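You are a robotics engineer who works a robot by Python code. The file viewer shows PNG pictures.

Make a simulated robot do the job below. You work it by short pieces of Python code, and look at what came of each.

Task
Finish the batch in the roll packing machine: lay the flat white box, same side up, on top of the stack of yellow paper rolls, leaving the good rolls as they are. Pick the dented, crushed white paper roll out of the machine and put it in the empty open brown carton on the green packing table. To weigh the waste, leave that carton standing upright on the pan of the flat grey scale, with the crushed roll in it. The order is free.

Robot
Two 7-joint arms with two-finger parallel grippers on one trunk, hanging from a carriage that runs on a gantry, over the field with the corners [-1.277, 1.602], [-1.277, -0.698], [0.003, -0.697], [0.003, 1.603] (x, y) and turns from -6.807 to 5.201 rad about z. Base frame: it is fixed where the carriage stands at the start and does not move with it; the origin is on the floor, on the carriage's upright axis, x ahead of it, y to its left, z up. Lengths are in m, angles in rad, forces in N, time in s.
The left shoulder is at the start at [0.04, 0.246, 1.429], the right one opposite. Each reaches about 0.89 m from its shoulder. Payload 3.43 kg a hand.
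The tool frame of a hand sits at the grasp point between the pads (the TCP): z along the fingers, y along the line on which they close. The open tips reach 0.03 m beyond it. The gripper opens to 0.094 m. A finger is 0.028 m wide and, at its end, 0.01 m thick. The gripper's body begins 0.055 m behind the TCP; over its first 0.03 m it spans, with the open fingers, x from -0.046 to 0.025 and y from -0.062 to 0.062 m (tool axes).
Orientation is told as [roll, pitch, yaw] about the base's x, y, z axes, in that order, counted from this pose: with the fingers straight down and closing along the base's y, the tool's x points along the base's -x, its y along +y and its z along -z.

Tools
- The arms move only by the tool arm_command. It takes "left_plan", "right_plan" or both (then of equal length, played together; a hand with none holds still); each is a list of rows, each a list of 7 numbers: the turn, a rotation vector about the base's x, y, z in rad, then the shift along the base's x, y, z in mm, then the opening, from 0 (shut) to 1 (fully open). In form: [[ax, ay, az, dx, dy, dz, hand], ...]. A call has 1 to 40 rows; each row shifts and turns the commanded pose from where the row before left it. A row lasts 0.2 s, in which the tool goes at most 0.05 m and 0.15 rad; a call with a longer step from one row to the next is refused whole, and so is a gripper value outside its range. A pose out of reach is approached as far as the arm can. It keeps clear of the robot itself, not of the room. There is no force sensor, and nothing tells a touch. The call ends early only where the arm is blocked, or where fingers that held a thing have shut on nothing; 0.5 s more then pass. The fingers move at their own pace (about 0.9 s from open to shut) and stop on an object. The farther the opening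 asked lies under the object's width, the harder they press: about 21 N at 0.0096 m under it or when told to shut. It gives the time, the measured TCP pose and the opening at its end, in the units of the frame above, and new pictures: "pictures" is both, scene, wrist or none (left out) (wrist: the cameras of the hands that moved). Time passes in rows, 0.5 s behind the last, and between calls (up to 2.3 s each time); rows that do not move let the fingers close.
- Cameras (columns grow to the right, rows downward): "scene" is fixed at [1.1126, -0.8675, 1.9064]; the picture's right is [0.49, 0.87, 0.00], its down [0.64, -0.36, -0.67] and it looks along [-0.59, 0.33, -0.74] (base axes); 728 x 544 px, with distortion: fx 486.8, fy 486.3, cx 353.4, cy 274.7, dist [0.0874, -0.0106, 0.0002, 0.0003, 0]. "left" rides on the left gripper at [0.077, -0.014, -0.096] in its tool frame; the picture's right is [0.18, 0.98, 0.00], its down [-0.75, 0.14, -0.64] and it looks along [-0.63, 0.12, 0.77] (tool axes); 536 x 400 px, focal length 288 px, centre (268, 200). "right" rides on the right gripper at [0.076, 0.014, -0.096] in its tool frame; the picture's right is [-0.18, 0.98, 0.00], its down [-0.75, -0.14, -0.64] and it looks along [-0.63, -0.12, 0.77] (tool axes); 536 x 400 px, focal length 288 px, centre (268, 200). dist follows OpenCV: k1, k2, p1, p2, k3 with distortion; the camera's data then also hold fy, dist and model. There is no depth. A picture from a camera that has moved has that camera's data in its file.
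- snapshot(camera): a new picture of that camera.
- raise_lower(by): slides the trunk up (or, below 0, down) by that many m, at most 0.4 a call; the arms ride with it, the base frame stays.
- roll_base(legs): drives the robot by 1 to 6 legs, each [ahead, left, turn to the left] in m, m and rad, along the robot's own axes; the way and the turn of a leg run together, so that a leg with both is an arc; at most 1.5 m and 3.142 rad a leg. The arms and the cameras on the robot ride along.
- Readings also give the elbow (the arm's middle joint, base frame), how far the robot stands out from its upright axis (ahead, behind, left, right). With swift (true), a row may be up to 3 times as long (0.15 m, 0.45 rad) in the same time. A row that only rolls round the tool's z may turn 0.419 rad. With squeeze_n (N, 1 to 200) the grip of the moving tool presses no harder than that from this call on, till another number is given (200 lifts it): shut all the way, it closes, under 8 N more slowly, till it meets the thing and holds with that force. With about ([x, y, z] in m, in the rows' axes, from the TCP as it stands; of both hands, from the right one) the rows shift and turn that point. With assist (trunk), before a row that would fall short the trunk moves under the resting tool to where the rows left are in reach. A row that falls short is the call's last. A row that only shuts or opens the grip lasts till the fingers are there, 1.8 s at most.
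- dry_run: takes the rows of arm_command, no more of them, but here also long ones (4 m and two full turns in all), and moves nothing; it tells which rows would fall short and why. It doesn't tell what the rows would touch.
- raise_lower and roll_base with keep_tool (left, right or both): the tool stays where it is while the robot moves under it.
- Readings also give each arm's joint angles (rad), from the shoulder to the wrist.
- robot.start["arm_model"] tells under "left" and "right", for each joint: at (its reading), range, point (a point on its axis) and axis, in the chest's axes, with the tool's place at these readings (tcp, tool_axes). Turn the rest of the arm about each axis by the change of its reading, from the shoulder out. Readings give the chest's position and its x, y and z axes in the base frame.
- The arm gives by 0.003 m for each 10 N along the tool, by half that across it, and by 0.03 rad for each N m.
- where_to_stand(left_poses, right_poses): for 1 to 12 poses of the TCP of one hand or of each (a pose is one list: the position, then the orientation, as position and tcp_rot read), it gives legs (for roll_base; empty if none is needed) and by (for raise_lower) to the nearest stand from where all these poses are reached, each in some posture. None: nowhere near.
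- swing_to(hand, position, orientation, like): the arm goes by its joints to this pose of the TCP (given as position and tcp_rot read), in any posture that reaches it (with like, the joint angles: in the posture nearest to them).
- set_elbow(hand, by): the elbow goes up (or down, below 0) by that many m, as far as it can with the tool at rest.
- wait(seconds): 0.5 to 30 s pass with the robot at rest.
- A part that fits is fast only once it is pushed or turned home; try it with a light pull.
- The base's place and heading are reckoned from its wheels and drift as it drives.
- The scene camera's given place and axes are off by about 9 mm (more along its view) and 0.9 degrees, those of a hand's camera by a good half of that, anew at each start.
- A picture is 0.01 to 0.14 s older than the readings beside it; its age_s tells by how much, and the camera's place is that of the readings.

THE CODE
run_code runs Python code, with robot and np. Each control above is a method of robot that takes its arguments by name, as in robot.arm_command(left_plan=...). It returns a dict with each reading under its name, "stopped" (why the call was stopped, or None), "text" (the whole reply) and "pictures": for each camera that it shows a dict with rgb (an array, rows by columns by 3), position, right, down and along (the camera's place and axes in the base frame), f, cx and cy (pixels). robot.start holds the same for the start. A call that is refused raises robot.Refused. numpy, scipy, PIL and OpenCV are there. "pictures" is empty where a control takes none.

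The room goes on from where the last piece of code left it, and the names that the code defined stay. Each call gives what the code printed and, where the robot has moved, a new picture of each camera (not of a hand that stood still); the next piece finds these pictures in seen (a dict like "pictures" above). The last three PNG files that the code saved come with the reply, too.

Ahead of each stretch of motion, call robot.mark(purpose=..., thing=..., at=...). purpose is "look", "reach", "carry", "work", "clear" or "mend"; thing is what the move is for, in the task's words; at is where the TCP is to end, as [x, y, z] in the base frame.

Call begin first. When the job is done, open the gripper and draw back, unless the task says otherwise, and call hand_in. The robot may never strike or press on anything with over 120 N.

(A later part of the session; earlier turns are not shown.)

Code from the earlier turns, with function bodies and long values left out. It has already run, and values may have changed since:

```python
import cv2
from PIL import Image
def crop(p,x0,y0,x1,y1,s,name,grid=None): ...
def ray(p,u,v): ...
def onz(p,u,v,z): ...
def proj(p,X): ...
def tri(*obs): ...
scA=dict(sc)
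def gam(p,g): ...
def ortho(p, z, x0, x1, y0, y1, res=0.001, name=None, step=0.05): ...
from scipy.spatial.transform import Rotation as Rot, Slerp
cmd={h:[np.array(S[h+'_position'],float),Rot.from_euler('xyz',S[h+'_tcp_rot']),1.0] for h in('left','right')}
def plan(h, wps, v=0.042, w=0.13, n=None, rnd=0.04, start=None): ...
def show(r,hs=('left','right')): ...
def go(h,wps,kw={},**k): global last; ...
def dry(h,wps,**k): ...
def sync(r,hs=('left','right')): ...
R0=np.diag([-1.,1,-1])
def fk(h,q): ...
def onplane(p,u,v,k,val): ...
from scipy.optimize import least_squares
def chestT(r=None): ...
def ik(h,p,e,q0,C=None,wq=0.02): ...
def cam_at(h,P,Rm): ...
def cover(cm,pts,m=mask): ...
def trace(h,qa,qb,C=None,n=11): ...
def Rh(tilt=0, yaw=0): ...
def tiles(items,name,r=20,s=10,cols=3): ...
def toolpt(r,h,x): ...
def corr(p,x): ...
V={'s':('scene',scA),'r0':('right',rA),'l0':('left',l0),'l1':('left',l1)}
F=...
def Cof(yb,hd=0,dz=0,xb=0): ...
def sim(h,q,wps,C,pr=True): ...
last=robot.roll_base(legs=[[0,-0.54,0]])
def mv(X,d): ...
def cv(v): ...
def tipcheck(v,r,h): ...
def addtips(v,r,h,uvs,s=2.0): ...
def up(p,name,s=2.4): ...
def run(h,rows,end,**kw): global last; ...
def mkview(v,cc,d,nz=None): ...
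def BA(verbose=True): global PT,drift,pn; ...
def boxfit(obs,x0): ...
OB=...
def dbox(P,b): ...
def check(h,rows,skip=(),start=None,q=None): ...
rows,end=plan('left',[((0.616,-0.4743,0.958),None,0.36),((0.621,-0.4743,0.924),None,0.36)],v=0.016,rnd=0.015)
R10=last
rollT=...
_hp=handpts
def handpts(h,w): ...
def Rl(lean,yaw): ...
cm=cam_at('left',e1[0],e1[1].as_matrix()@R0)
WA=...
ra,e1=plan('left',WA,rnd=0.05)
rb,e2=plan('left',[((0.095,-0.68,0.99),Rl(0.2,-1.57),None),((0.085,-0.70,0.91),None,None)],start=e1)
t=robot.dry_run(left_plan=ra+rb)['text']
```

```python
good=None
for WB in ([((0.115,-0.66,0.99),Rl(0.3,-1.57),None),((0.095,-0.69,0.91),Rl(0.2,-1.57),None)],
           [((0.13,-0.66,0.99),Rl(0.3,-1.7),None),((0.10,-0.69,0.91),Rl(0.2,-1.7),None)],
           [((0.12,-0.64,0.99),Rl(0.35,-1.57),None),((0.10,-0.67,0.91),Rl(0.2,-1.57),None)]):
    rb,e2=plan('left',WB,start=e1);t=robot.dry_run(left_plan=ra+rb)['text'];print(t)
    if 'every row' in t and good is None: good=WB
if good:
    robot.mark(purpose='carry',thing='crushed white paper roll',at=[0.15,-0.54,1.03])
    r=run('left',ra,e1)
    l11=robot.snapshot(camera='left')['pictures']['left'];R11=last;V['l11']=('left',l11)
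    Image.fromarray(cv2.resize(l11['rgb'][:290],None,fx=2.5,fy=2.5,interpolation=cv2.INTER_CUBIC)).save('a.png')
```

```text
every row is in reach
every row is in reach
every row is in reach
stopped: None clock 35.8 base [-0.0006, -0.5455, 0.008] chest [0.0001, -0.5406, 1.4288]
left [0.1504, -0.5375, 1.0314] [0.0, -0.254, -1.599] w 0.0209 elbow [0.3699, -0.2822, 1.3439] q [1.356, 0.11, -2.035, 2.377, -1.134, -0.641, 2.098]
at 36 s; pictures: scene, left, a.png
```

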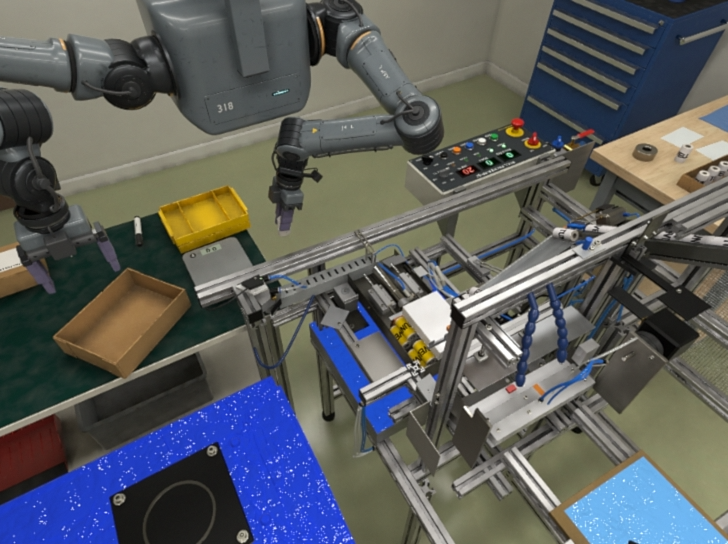

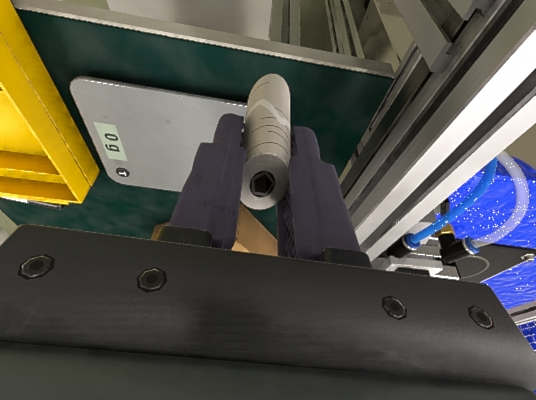

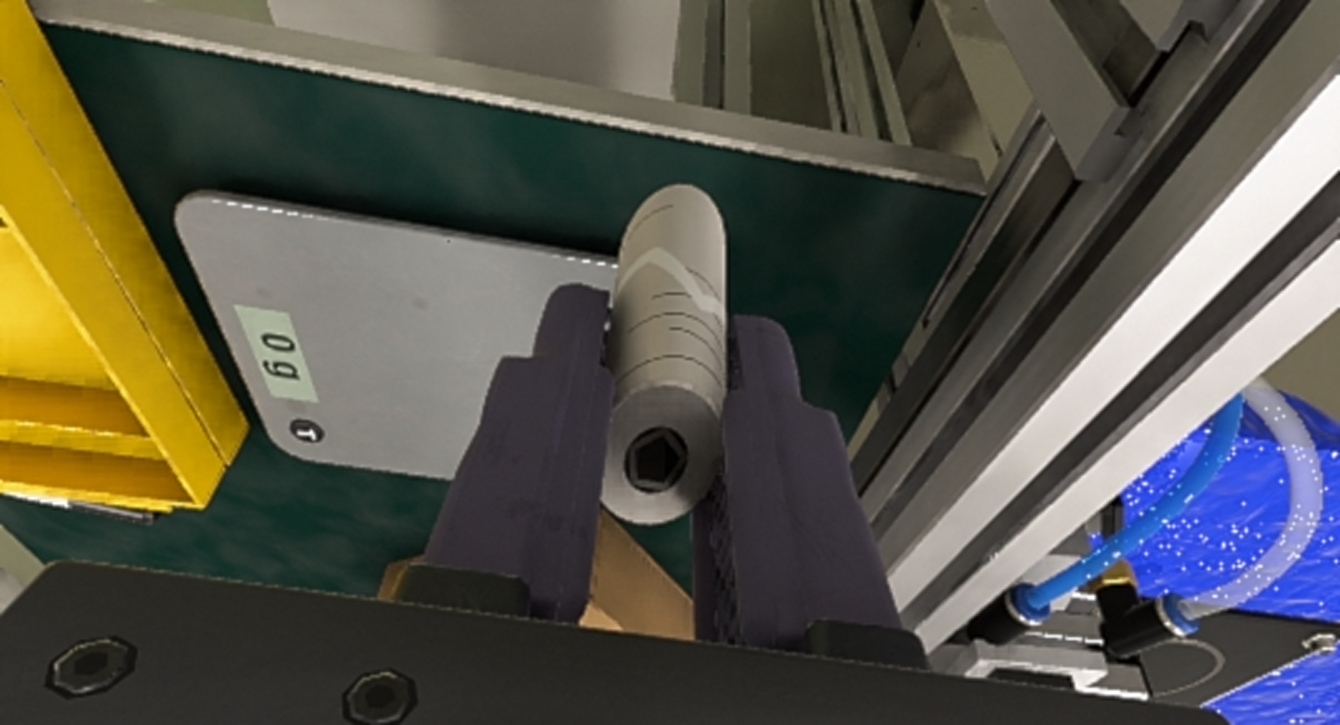

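```python
F.update({'btn':{'l11':(122.5,172.7),'s':(192.3,255)},'d1':{'l11':(93,122),'s':(218.3,243.2)},'d2':{'l11':(115.5,125),'s':(221,248.5)},'d3':{'l11':(127,161),'s':(202,255)},'d4':{'l11':(107.5,158),'s':(199.5,249.5)},
'trayb':{'l11':(99.5,171),'s':(181,252.5)}})
F['fit1']['l11']=(410,241);F['fit2']['l11']=(470,246)
BA(verbose=['btn','d1','d2','d3','d4','trayb','fit1','fit2','junc'])
zs=PT['btn'][2]
a=ortho(gam(cv('s'),0.7),zs,-0.15,0.35,-0.95,-0.55,0.0007);b=ortho(gam(cv('l11'),0.7),zs,-0.15,0.35,-0.95,-0.55,0.0007)
Image.fromarray(np.hstack([a,b])).save('a.png')
s_=cv('s');c11=cv('l11')
o1,da=ray(s_,90,389);_,db=ray(s_,245,324);n=np.cross(da,db)
for p,uv in [(cv('r0'),(0,25)),(c11,(393,78.5))]:
    o,d=ray(p,*uv);print('table edge',o+d*((o1-o)@n)/(d@n))
o1,da=ray(s_,246,230);_,db=ray(s_,265,260);n=np.cross(da,db)
for uv in [(20,10),(200,43)]:
    o,d=ray(c11,*uv);print('table end',o+d*((o1-o)@n)/(d@n))
crop(gam(s_,0.7),170,225,270,315,10,'b.png',10)
```

```text
scene [-0.0116  0.004   0.0017  0.0012 -0.0074  0.0067]
left [ 0.0067  0.0039 -0.0088  0.0024  0.0062  0.0106]
right [-0.0031  0.0018 -0.0014 -0.0018  0.0006 -0.0004]
drift [-0.0004  0.0006  0.0002 -0.0015]
fit1 [ 0.2897 -0.6428  0.9829] {'s': [-0.1, -0.1], 'r0': [-0.1, 0.0], 'l11': [0.1, -0.1]}
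fit2 [ 0.3397 -0.6371  0.9837] {'s': [-0.0, 0.0], 'r0': [-0.4, -0.1], 'l11': [0.2, -0.2]}
junc [ 0.2721 -0.7345  0.9823] {'s': [0.1, 0.1], 'r0': [-0.1, -0.0]}
btn [-0.018  -0.7746  0.8517] {'l11': [-0.1, 0.1], 's': [0.1, 0.1]}
d1 [-0.0308 -0.691   0.8503] {'l11': [-0.0, 0.0], 's': [0.0, 0.0]}
d2 [-0.0068 -0.6914  0.8489] {'l11': [0.1, -0.1], 's': [-0.1, -0.1]}
d3 [-0.0066 -0.7498  0.8504] {'l11': [0.1, -0.1], 's': [-0.1, -0.1]}
d4 [-0.0308 -0.7489  0.8511] {'l11': [-0.1, 0.1], 's': [0.1, 0.1]}
trayb [-0.0618 -0.7994  0.8353] {'l11': [-0.2, 0.1], 's': [0.1, 0.2]}
table edge [ 0.2792 -0.8798  0.829 ]
table edge [ 0.2801 -0.5905  0.8278]
table end [-0.0689 -0.5908  0.8302]
table end [ 0.0883 -0.5899  0.8306]
at 36 s; pictures: a.png, b.png
```

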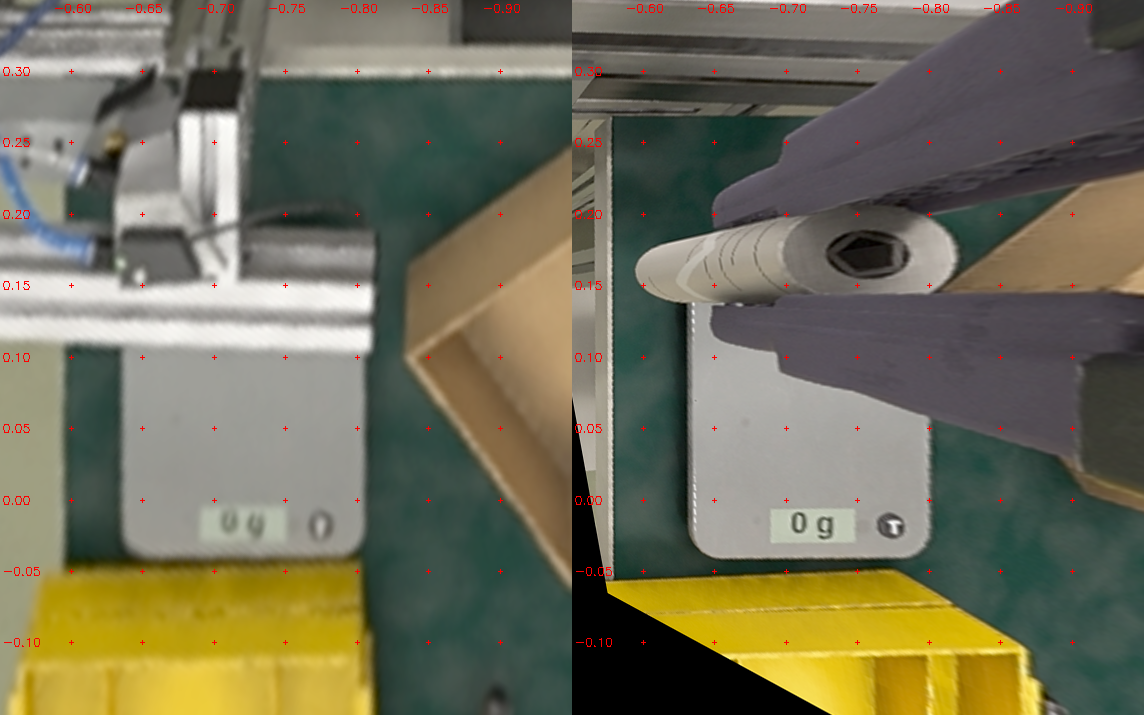

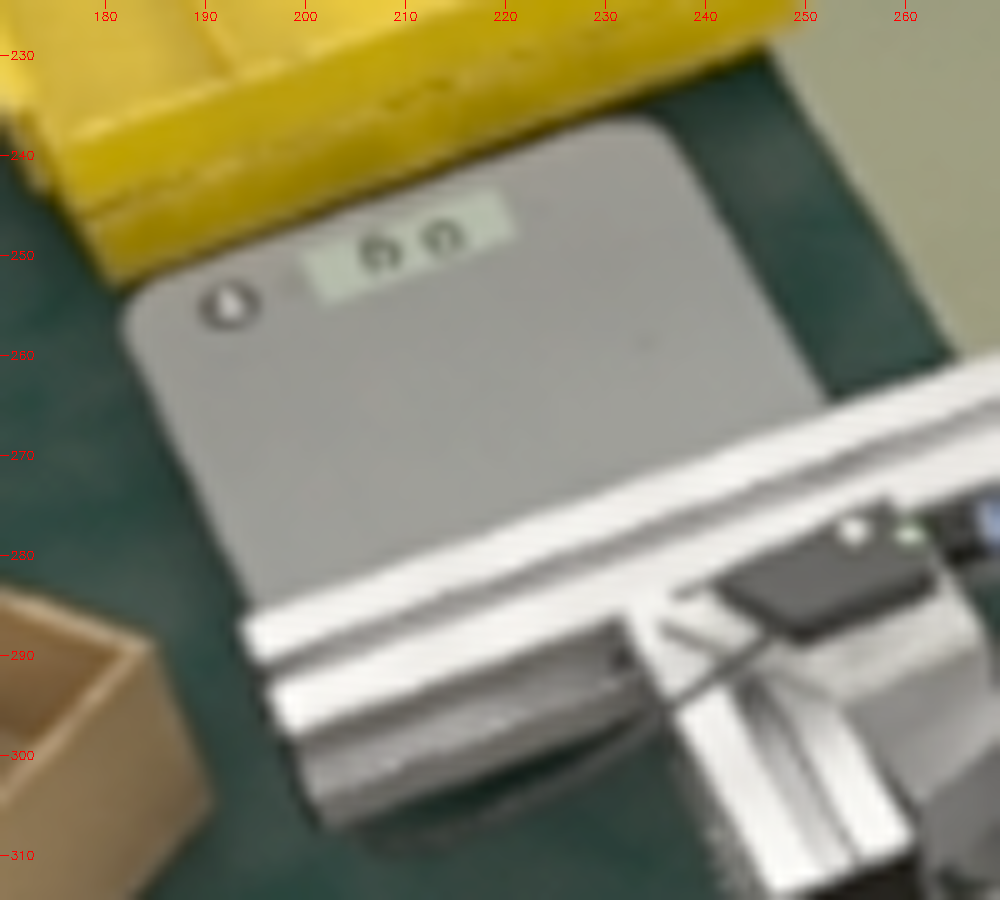

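```python
def cpt(x,s): return np.r_[x[:2],0.83]+Rot.from_euler('z',x[2]).as_matrix()@(np.array(s)*[x[3]/2,x[4]/2,x[5]])
cobs=[((1,-1,0),(124.5,378.5)),((1,1,0),(190.7,304.5)),((-1,-1,0),(64.3,352)),((1,-1,1),(115.3,365)),((1,1,1),(184.7,288.7)),((-1,1,1),(127.5,266.7)),((-1,-1,1),(52.3,337))]
s=least_squares(lambda x:np.concatenate([proj(s_,cpt(x,a))-uv for a,uv in cobs]),[0.13,-1,0.63,0.19,0.26,0.06]);cx=s.x;print(cx,s.fun.round(1))
G=cpt(cx,(-1+0.004/cx[3],0,1));psi=cx[2]-np.pi/2;print(G,psi)
G[2]-=0.006
OB['tray']=[-0.28,-0.05,-0.81,-0.56,0.8,0.895];OB['parcel']=[-0.32,-0.13,-1.45,-1.14,0.8,0.92]
pre=G+[0,0,0.085]
ra,e1=plan('right',[(pre+[0.03,0,0.06],(0,0,psi*0.9),0.5),(pre,(0,0,psi),0.42)],rnd=0.08)
rb,e2=plan('right',[(G,None,None)],start=e1)
T=np.array([0.10-cx[3]/2+0.002,-0.719,G[2]+0.02])
rc,e3=plan('right',[(G+[-0.005,0.005,0.037],None,0),(T+[0,0,0.017],(0,0,-np.pi/2),0),(T,None,0)],start=e2,v=0.03,rnd=0.02)
rd,e4=plan('right',[(T+[0,0,0.06],None,0.3),(T+[0.05,-0.2,0.12],(0,0,-1.1),0.3)],start=e3)
q=check('right',ra+rb+rc+rd);print(robot.dry_run(right_plan=ra+rb+rc+rd)['text'])
```

```text
[ 0.1401 -0.9927  0.6258  0.1898  0.2542  0.066 ] [ 0.3  0.3  0.1 -0.3 -0.1 -0.1 -0.3 -0.5  0.   0.2  0.1  0.4 -0.2  0.1]
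[ 0.0648 -1.0472  0.896 ] -0.9450085488053336
1 [ 0.344 -0.99   1.26 ] err 0.000 [-0.02  1.93  0.11  2.15 -1.44  0.34  2.25] [(0.275, 'hand', 'beam'), (0.306, 'hand', 'sensor')]
2 [ 0.316 -0.997  1.235] err 0.000 [ 0.21  1.91 -0.19  2.24 -1.39  0.28  2.33] [(0.251, 'hand', 'beam'), (0.294, 'hand', 'sensor')]
3 [ 0.287 -1.003  1.209] err 0.000 [ 0.35  1.99 -0.46  2.31 -1.25  0.23  2.41] [(0.231, 'hand', 'beam'), (0.285, 'hand', 'sensor')]
4 [ 0.259 -1.01   1.183] err 0.000 [ 0.42  2.05 -0.67  2.36 -1.12  0.17  2.47] [(0.216, 'hand', 'beam'), (0.278, 'hand', 'sensor')]
5 [ 0.231 -1.016  1.158] err 0.000 [ 0.45  2.1  -0.85  2.39 -1.01  0.09  2.51] [(0.203, 'hand', 'beam'), (0.274, 'hand', 'stub')]
6 [ 0.202 -1.023  1.132] err 0.000 [ 0.46  2.13 -1.02  2.41 -0.89  0.01  2.52] [(0.193, 'hand', 'beam'), (0.275, 'hand', 'stub')]
7 [ 0.174 -1.029  1.106] err 0.000 [ 0.46  2.15 -1.18  2.41 -0.77 -0.06  2.53] [(0.191, 'hand', 'beam'), (0.266, 'cam', 'beam')]
8 [ 0.145 -1.036  1.081] err 0.000 [ 0.45  2.15 -1.34  2.39 -0.65 -0.13  2.52] [(0.196, 'hand', 'beam'), (0.257, 'cam', 'beam')]
9 [ 0.117 -1.042  1.055] err 0.000 [ 0.45  2.13 -1.49  2.36 -0.53 -0.18  2.51] [(0.207, 'hand', 'beam'), (0.25, 'hand', 'parcel')]
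10 [ 0.092 -1.046  1.026] err 0.000 [ 0.44  2.08 -1.62  2.31 -0.4  -0.22  2.51] [(0.214, 'hand', 'beam'), (0.219, 'hand', 'parcel')]
11 [ 0.073 -1.047  0.992] err 0.000 [ 0.42  2.   -1.73  2.24 -0.28 -0.26  2.5 ] [(0.194, 'hand', 'parcel'), (0.212, 'hand', 'beam')]
12 [ 0.065 -1.047  0.975] err 0.000 [ 0.41  1.95 -1.78  2.21 -0.23 -0.28  2.51] [(0.183, 'hand', 'parcel'), (0.212, 'hand', 'beam')]
13 [ 0.065 -1.047  0.961] err 0.000 [ 0.41  1.9  -1.8   2.17 -0.21 -0.29  2.51] [(0.179, 'hand', 'parcel'), (0.21, 'hand', 'beam')]
14 [ 0.065 -1.047  0.933] err 0.000 [ 0.4   1.81 -1.82  2.1  -0.17 -0.3   2.51] [(0.165, 'hand', 'parcel'), (0.205, 'cam', 'tray')]
15 [ 0.065 -1.047  0.904] err 0.000 [ 0.39  1.72 -1.85  2.02 -0.13 -0.31  2.52] [(0.156, 'hand', 'parcel'), (0.189, 'cam', 'tray')]
16 [ 0.065 -1.047  0.89 ] err 0.000 [ 0.39  1.68 -1.86  1.98 -0.11 -0.31  2.53] [(0.153, 'hand', 'parcel'), (0.182, 'cam', 'tray')]
17 [ 0.063 -1.045  0.904] err 0.000 [ 0.39  1.72 -1.85  2.03 -0.12 -0.31  2.52] [(0.155, 'hand', 'parcel'), (0.187, 'cam', 'tray')]
18 [ 0.059 -1.034  0.925] err 0.000 [ 0.39  1.78 -1.84  2.11 -0.13 -0.34  2.52] [(0.165, 'hand', 'parcel'), (0.189, 'cam', 'tray')]
19 [ 0.054 -1.007  0.927] err 0.000 [ 0.38  1.76 -1.86  2.17 -0.11 -0.42  2.58] [(0.171, 'cam', 'tray'), (0.177, 'hand', 'parcel')]
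20 [ 0.049 -0.978  0.927] err 0.000 [ 0.38  1.73 -1.88  2.23 -0.08 -0.51  2.64] [(0.154, 'cam', 'tray'), (0.167, 'hand', 'beam')]
21 [ 0.045 -0.949  0.927] err 0.000 [ 0.36  1.68 -1.91  2.27 -0.04 -0.6   2.69] [(0.14, 'cam', 'tray'), (0.153, 'hand', 'tray')]
22 [ 0.04  -0.92   0.927] err 0.000 [ 0.35  1.63 -1.93  2.31  0.01 -0.69  2.74] [(0.126, 'hand', 'tray'), (0.132, 'cam', 'tray')]
23 [ 0.035 -0.891  0.927] err 0.000 [ 0.33  1.56 -1.94  2.35  0.06 -0.79  2.78] [(0.1, 'hand', 'tray'), (0.129, 'cam', 'tray')]
24 [ 0.03  -0.862  0.927] err 0.000 [ 0.31  1.48 -1.96  2.37  0.13 -0.88  2.81] [(0.077, 'hand', 'tray'), (0.129, 'cam', 'tray')]
25 [ 0.026 -0.833  0.927] err 0.000 [ 0.28  1.39 -1.97  2.39  0.21 -0.98  2.82] [(0.062, 'hand', 'tray'), (0.129, 'cam', 'tray')]
26 [ 0.021 -0.804  0.927] err 0.000 [ 0.24  1.29 -1.99  2.4   0.33 -1.07  2.8 ] [(0.056, 'hand', 'tray'), (0.126, 'wrist', 'tray')]
27 [ 0.016 -0.775  0.927] err 0.001 [ 0.22  1.18 -2.03  2.39  0.53 -1.16  2.72] [(0.053, 'hand', 'tray'), (0.125, 'wrist', 'tray')]
28 [ 0.011 -0.746  0.927] err 0.002 [ 0.29  1.01 -2.19  2.37  0.85 -1.25  2.59] [(0.049, 'hand', 'tray'), (0.123, 'wrist', 'tray')]
29 [ 0.007 -0.72   0.924] err 0.002 [ 0.44  0.81 -2.4   2.34  1.05 -1.34  2.66] [(0.044, 'hand', 'tray'), (0.118, 'wrist', 'tray')]
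30 [ 0.007 -0.719  0.91 ] err 0.001 [ 0.3   0.89 -2.2   2.3   0.85 -1.3   2.71] [(0.04, 'hand', 'tray'), (0.106, 'wrist', 'tray')]
31 [ 0.007 -0.719  0.93 ] err 0.002 [ 0.57  0.76 -2.53  2.36  0.97 -1.37  2.84] [(0.043, 'hand', 'tray'), (0.124, 'wrist', 'tray')]
32 [ 0.009 -0.725  0.964] err 0.079 [ 0.65  0.85 -2.54  2.48  0.76 -1.4   2.97] [(0.052, 'hand', 'tray'), (0.158, 'hand', 'beam')]
33 [ 0.016 -0.754  0.981] err 0.176 [ 0.48  0.88 -2.54  2.48  1.44 -1.27  2.21] [(0.069, 'hand', 'tray'), (0.152, 'hand', 'beam')]
34 [ 0.025 -0.791  0.992] err 0.311 [ 0.46  0.99 -2.54  2.48  1.44 -1.18  2.08] [(0.083, 'hand', 'tray'), (0.145, 'hand', 'beam')]
35 [ 0.034 -0.828  1.003] err 0.455 [ 0.44  1.1  -2.54  2.48  1.44 -1.08  1.95] [(0.097, 'hand', 'tray'), (0.143, 'hand', 'beam')]
36 [ 0.043 -0.864  1.014] err 0.445 [ 1.17  1.87 -2.54  2.48 -0.34 -0.67  2.79] [(0.121, 'hand', 'tray'), (0.15, 'hand', 'beam')]
37 [ 0.053 -0.901  1.025] err 0.327 [ 1.85  2.54 -2.46  2.48 -1.33 -0.63  2.7 ] [(0.152, 'hand', 'tray'), (0.158, 'hand', 'beam')]
38 [ 0.057 -0.919  1.03 ] err 0.275 [ 1.84  2.54 -2.38  2.48 -1.37 -0.58  2.66] [(0.164, 'hand', 'beam'), (0.17, 'hand', 'tray')]
right hand would fall short: row 32, 35, 36, 37, 38 (row 32: joint 3, 5 at its end (1 is at the shoulder); short by 0.032 m and 0.0 rad; the last pose is in reach with the trunk moved by 0.05 m; with assist the robot looks for a place from which the rows are in reach)
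at 36 s; pictures: scene
```

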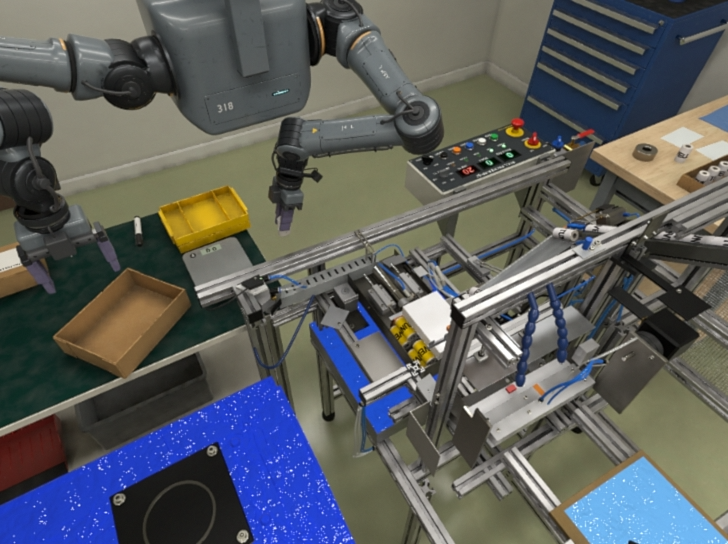

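```python
def cartonplan(lean,back):
    G=cpt(cx,(-1+0.004/cx[3],0,1));G[2]-=0.003;pre=G+[0,0,0.075]
    ra,e1=plan('right',[(pre+[0.03,0,0.06],Rl(lean,psi*0.9),0.5),(pre,Rl(lean,psi),0.42)],rnd=0.08)
    rb,e2=plan('right',[(G,None,None)],start=e1)
    T=np.array([0.10-cx[3]/2+0.002,-0.719,G[2]+0.02])
    rc,e3=plan('right',[(G+[-0.005,0.005,0.037],None,0),(T+[0,0,0.017],Rl(lean,-np.pi/2),0),(T,None,0)],start=e2,v=0.035,rnd=0.02)
    rd,e4=plan('right',[(T+[0,0,0.048],None,0.3),(T+back[0],Rl(lean,back[1]),0.3)],start=e3,rnd=0.02)
    return ra,rb,rc,rd
for lean in(-0.25,0,0.25):
    for back in[([0.03,-0.22,0.05],-1.57),([0.03,-0.22,0.05],-1.0)]:
        P=cartonplan(lean,back);print(lean,back,[len(p) for p in P],robot.dry_run(right_plan=sum(P,[]))['text'])
```

```text
-0.25 ([0.03, -0.22, 0.05], -1.57) [12, 3, 12, 8] right hand would fall short: row 32, 33 (row 32: joint 7 at its end (1 is at the shoulder); short by 0.028 m and 0.0 rad; another posture of the arm reaches the last pose; with assist the robot looks for a place from which the rows are in reach)
-0.25 ([0.03, -0.22, 0.05], -1.0) [12, 3, 12, 8] every row is in reach
0 ([0.03, -0.22, 0.05], -1.57) [12, 3, 12, 8] right hand would fall short: row 29, 34, 35 (row 29: joint 3, 5 at its end (1 is at the shoulder); short by 0.029 m and 0.0 rad; another posture of the arm reaches the last pose; with assist the robot looks for a place from which the rows are in reach)
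0 ([0.03, -0.22, 0.05], -1.0) [12, 3, 12, 8] right hand would fall short: row 29 (row 29: joint 3, 5 at its end (1 is at the shoulder); short by 0.029 m and 0.017 rad; another posture of the arm reaches the last pose; with assist the robot looks for a place from which the rows are in reach)
0.25 ([0.03, -0.22, 0.05], -1.57) [12, 3, 12, 8] right hand would fall short: row 35 (row 35: joint 7 at its end (1 is at the shoulder); short by 0.018 m and 0.0 rad; another posture of the arm reaches the last pose; with assist the robot looks for a place from which the rows are in reach)
0.25 ([0.03, -0.22, 0.05], -1.0) [12, 3, 12, 8] every row is in reach
at 36 s; pictures: scene
```

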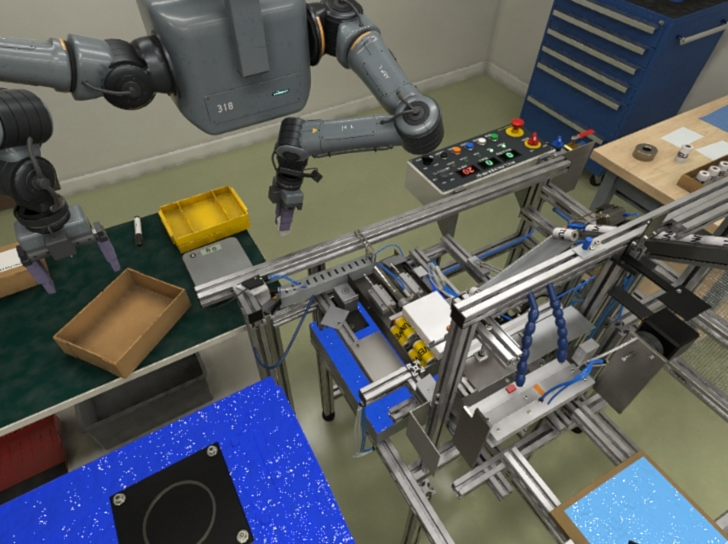

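```python
for lean in(-0.25,0.25):
    P=cartonplan(lean,([0.03,-0.22,0.05],-1.0));print(lean)
    C=chestT();q=np.array(last['right_joint angles']);pp,RR=cmd['right'][0].copy(),cmd['right'][1]
    for i,r in enumerate(sum(P,[])):
        pp=pp+np.array(r[3:6])/1000;RR=Rot.from_rotvec(r[:3])*RR;q1,err=ik('right',pp,RR,q,C)
        if i%2==0 or i>23: print(i+1,pp.round(3),q1.round(2),'dq %.2f err %.3f'%(np.abs(q1-q).max(),err))
        q=q1
```

```text
-0.25
1 [ 0.344 -0.99   1.26 ] [-0.04  1.93  0.12  2.14 -1.44  0.35  2.24] dq 0.09 err 0.000
3 [ 0.288 -1.003  1.207] [ 0.29  1.95 -0.4   2.25 -1.31  0.29  2.38] dq 0.27 err 0.000
5 [ 0.231 -1.016  1.155] [ 0.39  2.04 -0.77  2.31 -1.08  0.22  2.48] dq 0.17 err 0.000
7 [ 0.174 -1.029  1.102] [ 0.38  2.08 -1.07  2.29 -0.88  0.14  2.52] dq 0.14 err 0.000
9 [ 0.117 -1.042  1.049] [ 0.35  2.05 -1.33  2.22 -0.69  0.1   2.55] dq 0.13 err 0.000
11 [ 0.074 -1.047  0.986] [ 0.31  1.93 -1.54  2.1  -0.48  0.05  2.57] dq 0.11 err 0.000
13 [ 0.065 -1.047  0.949] [ 0.29  1.83 -1.6   2.02 -0.41  0.03  2.58] dq 0.06 err 0.000
15 [ 0.065 -1.047  0.893] [ 0.27  1.67 -1.63  1.87 -0.36  0.01  2.58] dq 0.05 err 0.000
17 [ 0.057 -1.028  0.93 ] [ 0.28  1.77 -1.63  2.02 -0.36 -0.03  2.61] dq 0.10 err 0.000
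19 [ 0.046 -0.959  0.93 ] [ 0.26  1.73 -1.68  2.17 -0.27 -0.2   2.77] dq 0.09 err 0.000
21 [ 0.035 -0.891  0.93 ] [ 0.23  1.64 -1.73  2.28 -0.16 -0.4   2.89] dq 0.10 err 0.000
23 [ 0.024 -0.822  0.93 ] [ 0.16  1.5  -1.76  2.36 -0.02 -0.62  2.97] dq 0.11 err 0.000
25 [ 0.013 -0.754  0.93 ] [-0.04  1.3  -1.66  2.39  0.17 -0.83  2.95] dq 0.11 err 0.000
26 [ 0.007 -0.721  0.928] [-0.09  1.19 -1.68  2.38  0.31 -0.92  2.89] dq 0.14 err 0.000
27 [ 0.007 -0.719  0.913] [-0.08  1.16 -1.67  2.33  0.29 -0.9   2.92] dq 0.05 err 0.000
28 [ 0.007 -0.719  0.932] [-0.09  1.18 -1.68  2.39  0.33 -0.93  2.87] dq 0.06 err 0.000
29 [ 0.009 -0.73   0.96 ] [-0.09  1.27 -1.69  2.48  0.35 -0.93  2.83] dq 0.09 err 0.000
30 [ 0.014 -0.767  0.961] [-0.02  1.41 -1.67  2.48  0.14 -0.82  2.92] dq 0.21 err 0.007
31 [ 0.019 -0.805  0.962] [ 0.02  1.53 -1.64  2.47 -0.01 -0.69  2.93] dq 0.15 err 0.000
32 [ 0.024 -0.843  0.962] [ 0.05  1.63 -1.6   2.44 -0.11 -0.56  2.9 ] dq 0.13 err 0.000
33 [ 0.029 -0.882  0.963] [ 0.06  1.72 -1.57  2.39 -0.18 -0.44  2.83] dq 0.12 err 0.000
34 [ 0.034 -0.92   0.963] [ 0.08  1.78 -1.53  2.34 -0.24 -0.32  2.75] dq 0.12 err 0.000
35 [ 0.037 -0.939  0.963] [ 0.08  1.8  -1.52  2.3  -0.27 -0.27  2.71] dq 0.05 err 0.000
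0.25
1 [ 0.344 -0.99   1.26 ] [-0.    1.92  0.1   2.16 -1.44  0.33  2.25] dq 0.11 err 0.000
3 [ 0.288 -1.003  1.207] [ 0.39  2.02 -0.52  2.36 -1.19  0.17  2.43] dq 0.27 err 0.000
5 [ 0.231 -1.016  1.155] [ 0.49  2.14 -0.92  2.47 -0.92 -0.06  2.51] dq 0.19 err 0.000
7 [ 0.174 -1.029  1.102] [ 0.94  2.14 -1.53  2.48 -0.9  -0.32  2.44] dq 0.31 err 0.004
9 [ 0.117 -1.042  1.049] [ 0.96  2.21 -1.93  2.43 -0.52 -0.49  2.29] dq 0.20 err 0.000
11 [ 0.074 -1.047  0.986] [ 1.04  2.12 -2.3   2.3  -0.18 -0.57  2.18] dq 0.18 err 0.000
13 [ 0.065 -1.047  0.949] [ 1.11  2.01 -2.47  2.21 -0.04 -0.58  2.18] dq 0.08 err 0.000
15 [ 0.065 -1.047  0.893] [ 0.95  1.68 -2.54  2.05  0.21 -0.6   2.34] dq 0.11 err 0.000
17 [ 0.057 -1.028  0.93 ] [ 0.94  1.82 -2.48  2.2   0.17 -0.65  2.26] dq 0.09 err 0.000
19 [ 0.046 -0.959  0.93 ] [ 0.81  1.6  -2.54  2.3   0.43 -0.9   2.37] dq 0.15 err 0.000
21 [ 0.035 -0.891  0.93 ] [ 0.63  1.29 -2.54  2.36  0.86 -1.15  2.33] dq 0.25 err 0.001
23 [ 0.024 -0.822  0.93 ] [ 0.51  0.93 -2.54  2.34  1.44 -1.37  2.11] dq 0.12 err 0.095
25 [ 0.013 -0.754  0.93 ] [ 0.64  0.71 -2.54  2.34  0.79 -1.65  2.97] dq 0.17 err 0.014
26 [ 0.007 -0.721  0.928] [ 0.6   0.57 -2.52  2.29  0.93 -1.75  2.97] dq 0.14 err 0.000
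27 [ 0.007 -0.719  0.913] [ 0.54  0.58 -2.47  2.24  0.95 -1.72  2.91] dq 0.07 err 0.000
28 [ 0.007 -0.719  0.932] [ 0.61  0.55 -2.54  2.3   0.95 -1.76  2.97] dq 0.07 err 0.007
29 [ 0.009 -0.73   0.96 ] [ 0.65  0.61 -2.54  2.4   0.88 -1.78  2.97] dq 0.10 err 0.081
30 [ 0.014 -0.767  0.961] [ 0.69  0.81 -2.54  2.45  0.66 -1.66  2.97] dq 0.22 err 0.095
31 [ 0.019 -0.805  0.962] [ 0.74  1.01 -2.54  2.48  0.42 -1.53  2.97] dq 0.24 err 0.118
32 [ 0.024 -0.843  0.962] [ 0.82  1.2  -2.54  2.48  0.18 -1.4   2.97] dq 0.24 err 0.161
33 [ 0.029 -0.882  0.963] [ 0.44  1.21 -2.5   2.44  1.44 -1.12  1.74] dq 1.25 err 0.005
34 [ 0.034 -0.92   0.963] [ 0.54  1.5  -2.45  2.43  0.89 -0.98  1.98] dq 0.55 err 0.001
35 [ 0.037 -0.939  0.963] [ 0.56  1.61 -2.41  2.41  0.71 -0.91  2.03] dq 0.18 err 0.000
at 36 s; pictures: none, as the robot has not moved
```

```python
lean=-0.25
G=cpt(cx,(-1+0.004/cx[3],0,1));G[2]-=0.003;pre=G+[0,0,0.075]
robot.mark(purpose='reach',thing='open brown carton',at=[float(a) for a in G])
r=go('right',[(pre+[0.03,0,0.06],Rl(lean,psi*0.9),0.5),(pre,Rl(lean,psi),0.42)],rnd=0.08)
r12=robot.snapshot(camera='right')['pictures']['right'];R12=last;V['r12']=('right',r12)
def drawcarton(p,x,name,z0=0.83,s=2.4):
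    im=cv2.resize(p['rgb'],None,fx=s,fy=s,interpolation=cv2.INTER_CUBIC).copy()
    for zz in(0,1):
        cs=[cpt(x,(a,b,zz))+[0,0,z0-0.83] for a,b in[(1,1),(1,-1),(-1,-1),(-1,1),(1,1)]]
        for a,b in zip(cs,cs[1:]):
            for X in np.linspace(a,b,15):
                if (X-p['position'])@p['along']>0.03:
                    u,v=(proj(p,X)+0.5)*s;cv2.circle(im,(int(u),int(v)),2,(255,0,0) if zz else (0,255,255),-1)
    Image.fromarray(im).save(name)
drawcarton(cv('r12'),cx,'a.png')
```

```text
stopped: None clock 38.7 base [-0.0006, -0.5455, 0.008] chest [-0.0011, -0.5413, 1.4304]
right [0.0649, -1.0502, 0.9689] [0.0, 0.251, -0.941] w 0.0411 elbow [0.0239, -1.118, 1.5028] q [0.29, 1.885, -1.573, 2.056, -0.428, 0.047, 2.578]
at 39 s; pictures: scene, right, a.png
```

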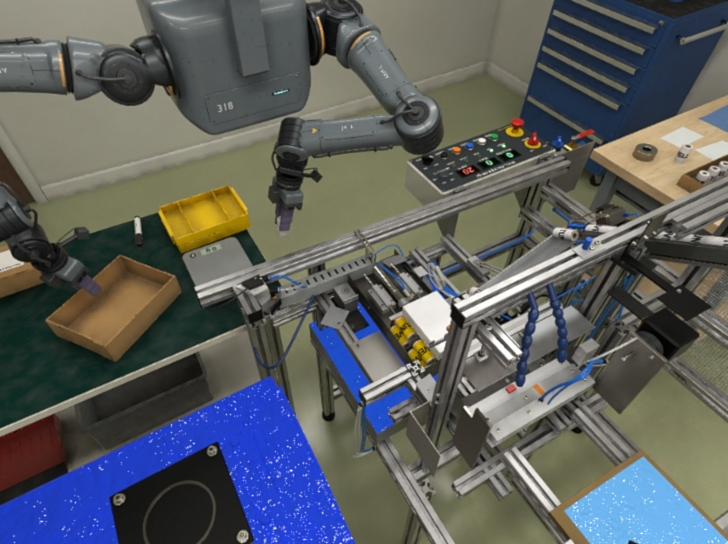

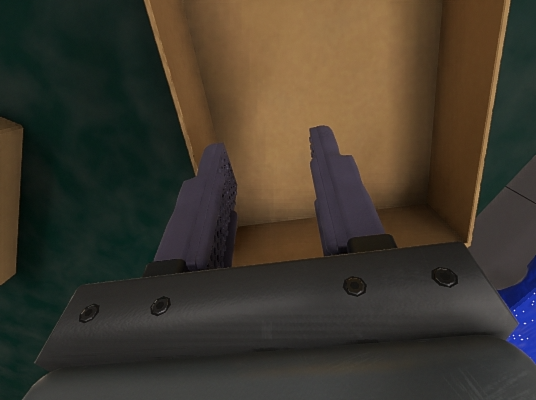

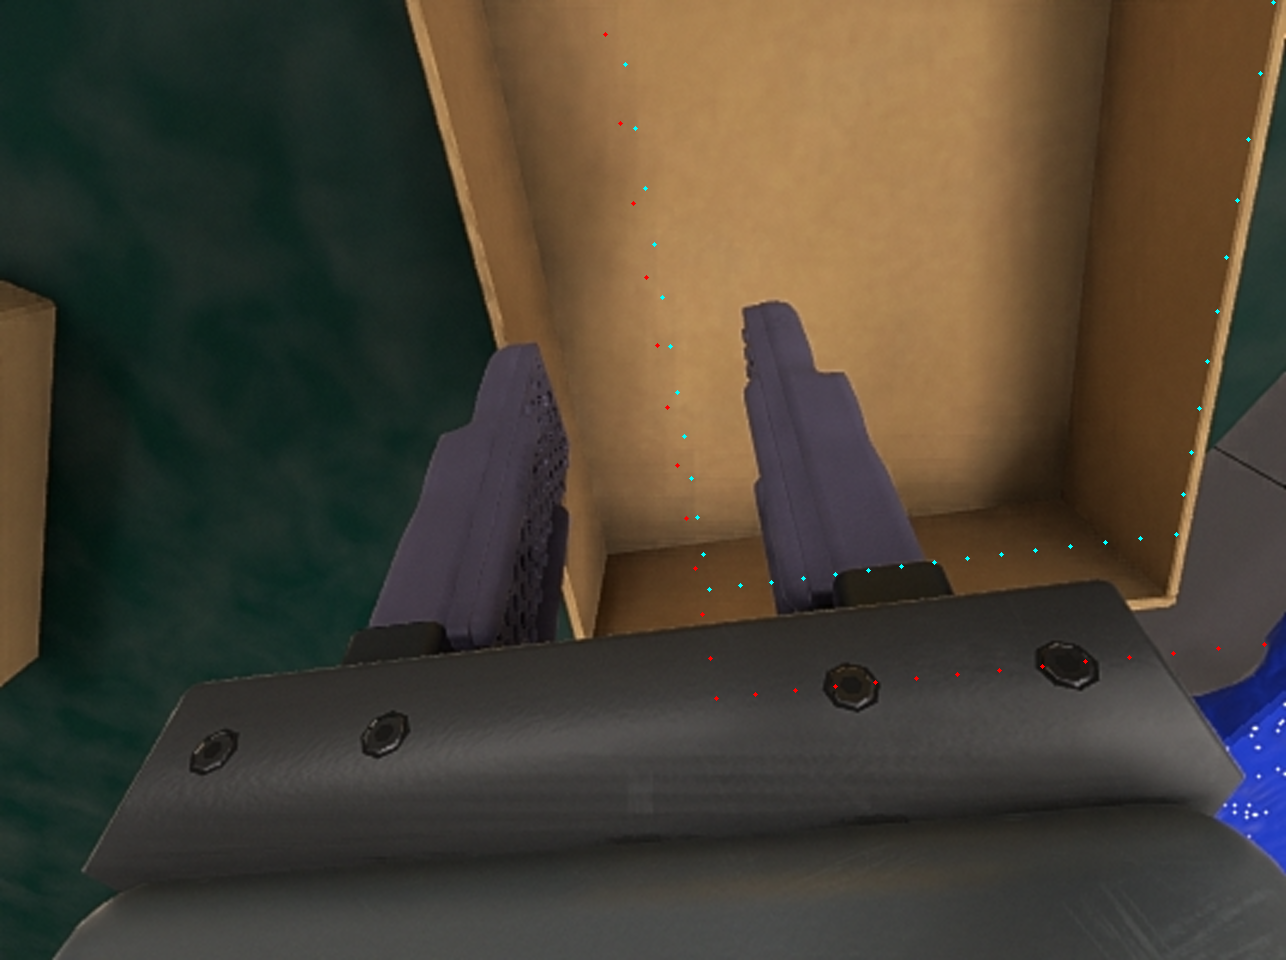

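```python
s12=robot.snapshot(camera='scene')['pictures']['scene']
crop(gam(s12,0.8),35,240,195,375,7,'a.png',10)
df=np.abs(cv2.GaussianBlur(s12['rgb'].astype(float),(0,0),1)-cv2.GaussianBlur(scA['rgb'].astype(float),(0,0),1)).max(2)
Image.fromarray(np.clip(df*4,0,255).astype(np.uint8)).save('c.png')
print(np.abs(cv2.GaussianBlur(r12['rgb'].astype(float),(0,0),1.5)-cv2.GaussianBlur(robot.snapshot(camera='right')['pictures']['right']['rgb'].astype(float),(0,0),1.5)).max())
cobs=[((1,1,1),(177,277)),((-1,1,1),(120,255)),((-1,-1,1),(46,320)),((1,-1,1),(107,348)),((1,-1,0),(116,362))]
s=least_squares(lambda x:np.concatenate([proj(s_,cpt(np.r_[x,cx[3:]],a))-uv for a,uv in cobs]),cx[:3]);cx2=np.r_[s.x,cx[3:]];print(cx2,s.fun.round(1))
drawcarton(cv('r12'),cx2,'b.png')
c12=cv('r12');print([onz(c12,*uv,0.896) for uv in [(172,0),(208,138),(241,258),(490,250),(533,20)]])
```

```text
150.00468170476628
[ 0.0825 -0.9989  0.6157  0.1898  0.2542  0.066 ] [-0.7 -0.8  1.1 -0.2 -0.1  0.9 -0.6 -0.3  0.3  0.3]
[array([-0.021 , -1.0024,  0.896 ]), array([ 0.0233, -1.0643,  0.896 ]), array([ 0.0813, -1.143 ,  0.896 ]), array([ 0.2446, -1.0482,  0.896 ]), array([ 0.1565, -0.9273,  0.896 ])]
at 39 s; pictures: a.png, c.png, b.png
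```

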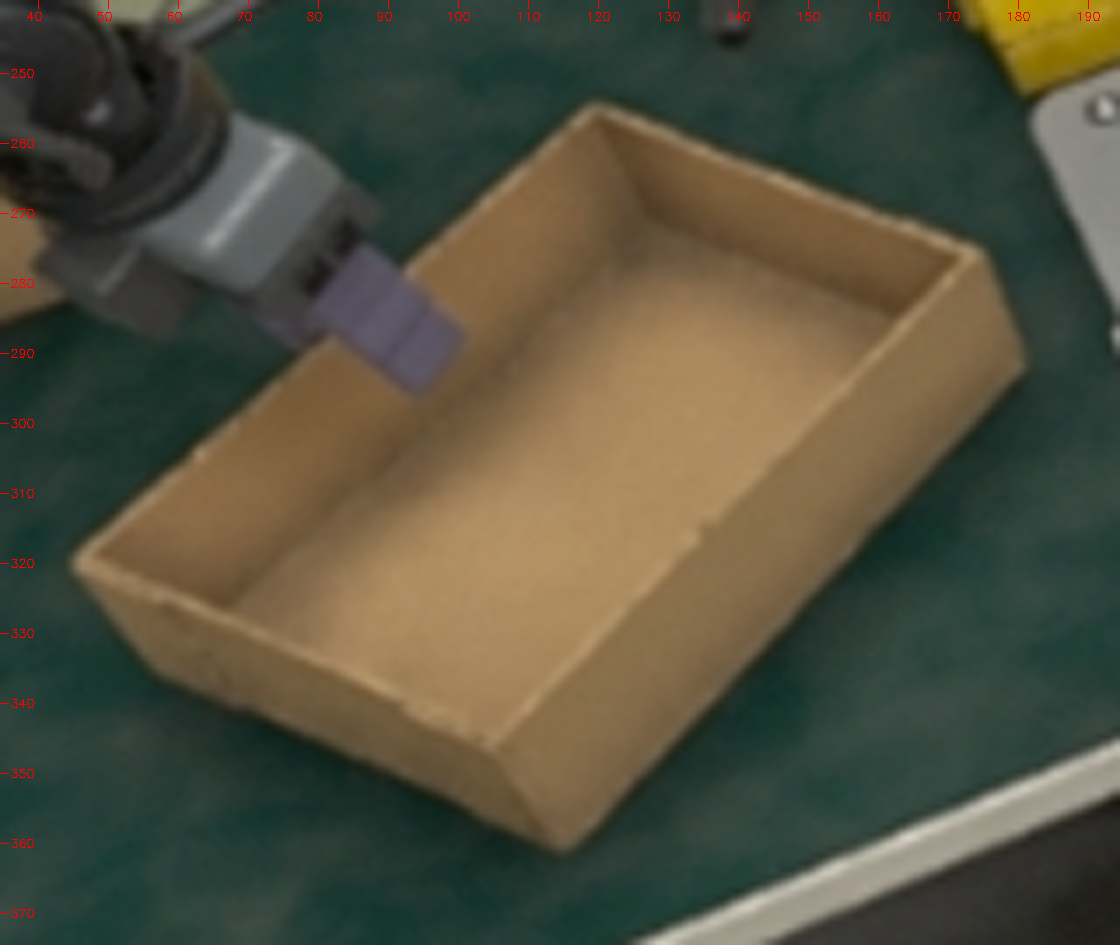

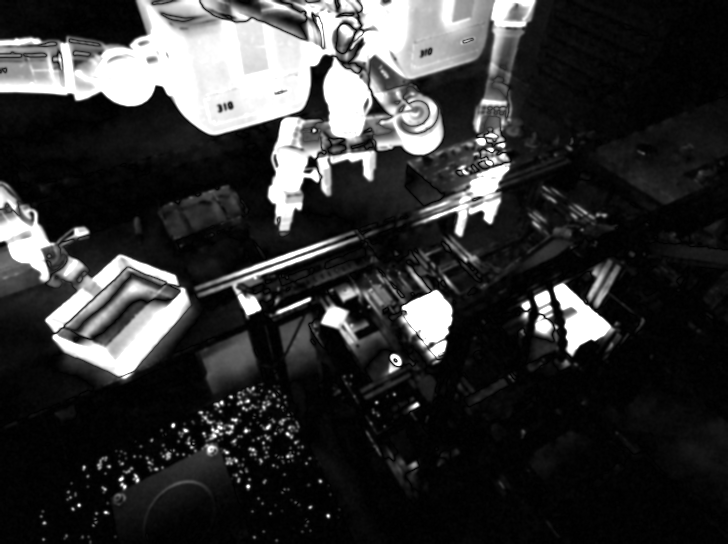

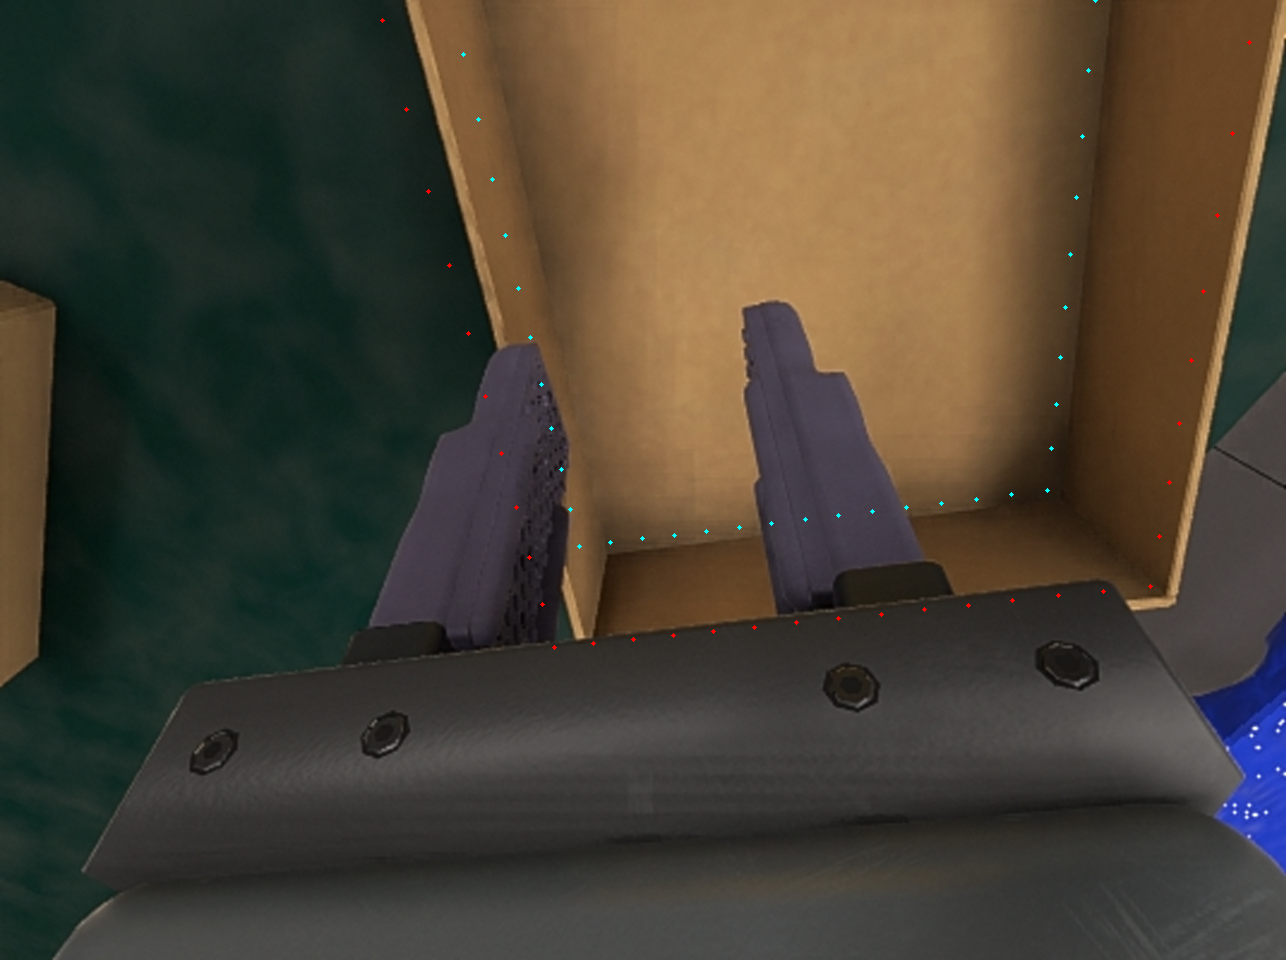

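```python
ra_=robot.snapshot(camera='right');rb_=robot.snapshot(camera='right');print(ra_['text'][:200])
bl=lambda p:cv2.GaussianBlur(p['rgb'].astype(float),(0,0),1.5)
A_=ra_['pictures']['right'];B_=rb_['pictures']['right']
print(np.abs(bl(A_)-bl(B_)).max(),np.abs(bl(A_)-bl(r12)).max(),A_['position'],r12['position'])
s13=robot.snapshot(camera='scene')['pictures']['scene'];print(np.abs(bl(s13)-bl(s12)).max())
V['r13']=('right',B_)
drawcarton(cv('r13'),cx2,'b.png')
p=dict(s_);p['rgb']=s13['rgb'];crop(gam(s13,0.8),35,240,195,375,7,'a.png',10)
```

```text
taken
19.473070175877723 150.92369944984264 [ 0.0473 -1.001   1.0801] [ 0.0473 -1.0011  1.0801]
1.529169005422716
at 39 s; pictures: b.png, a.png
```

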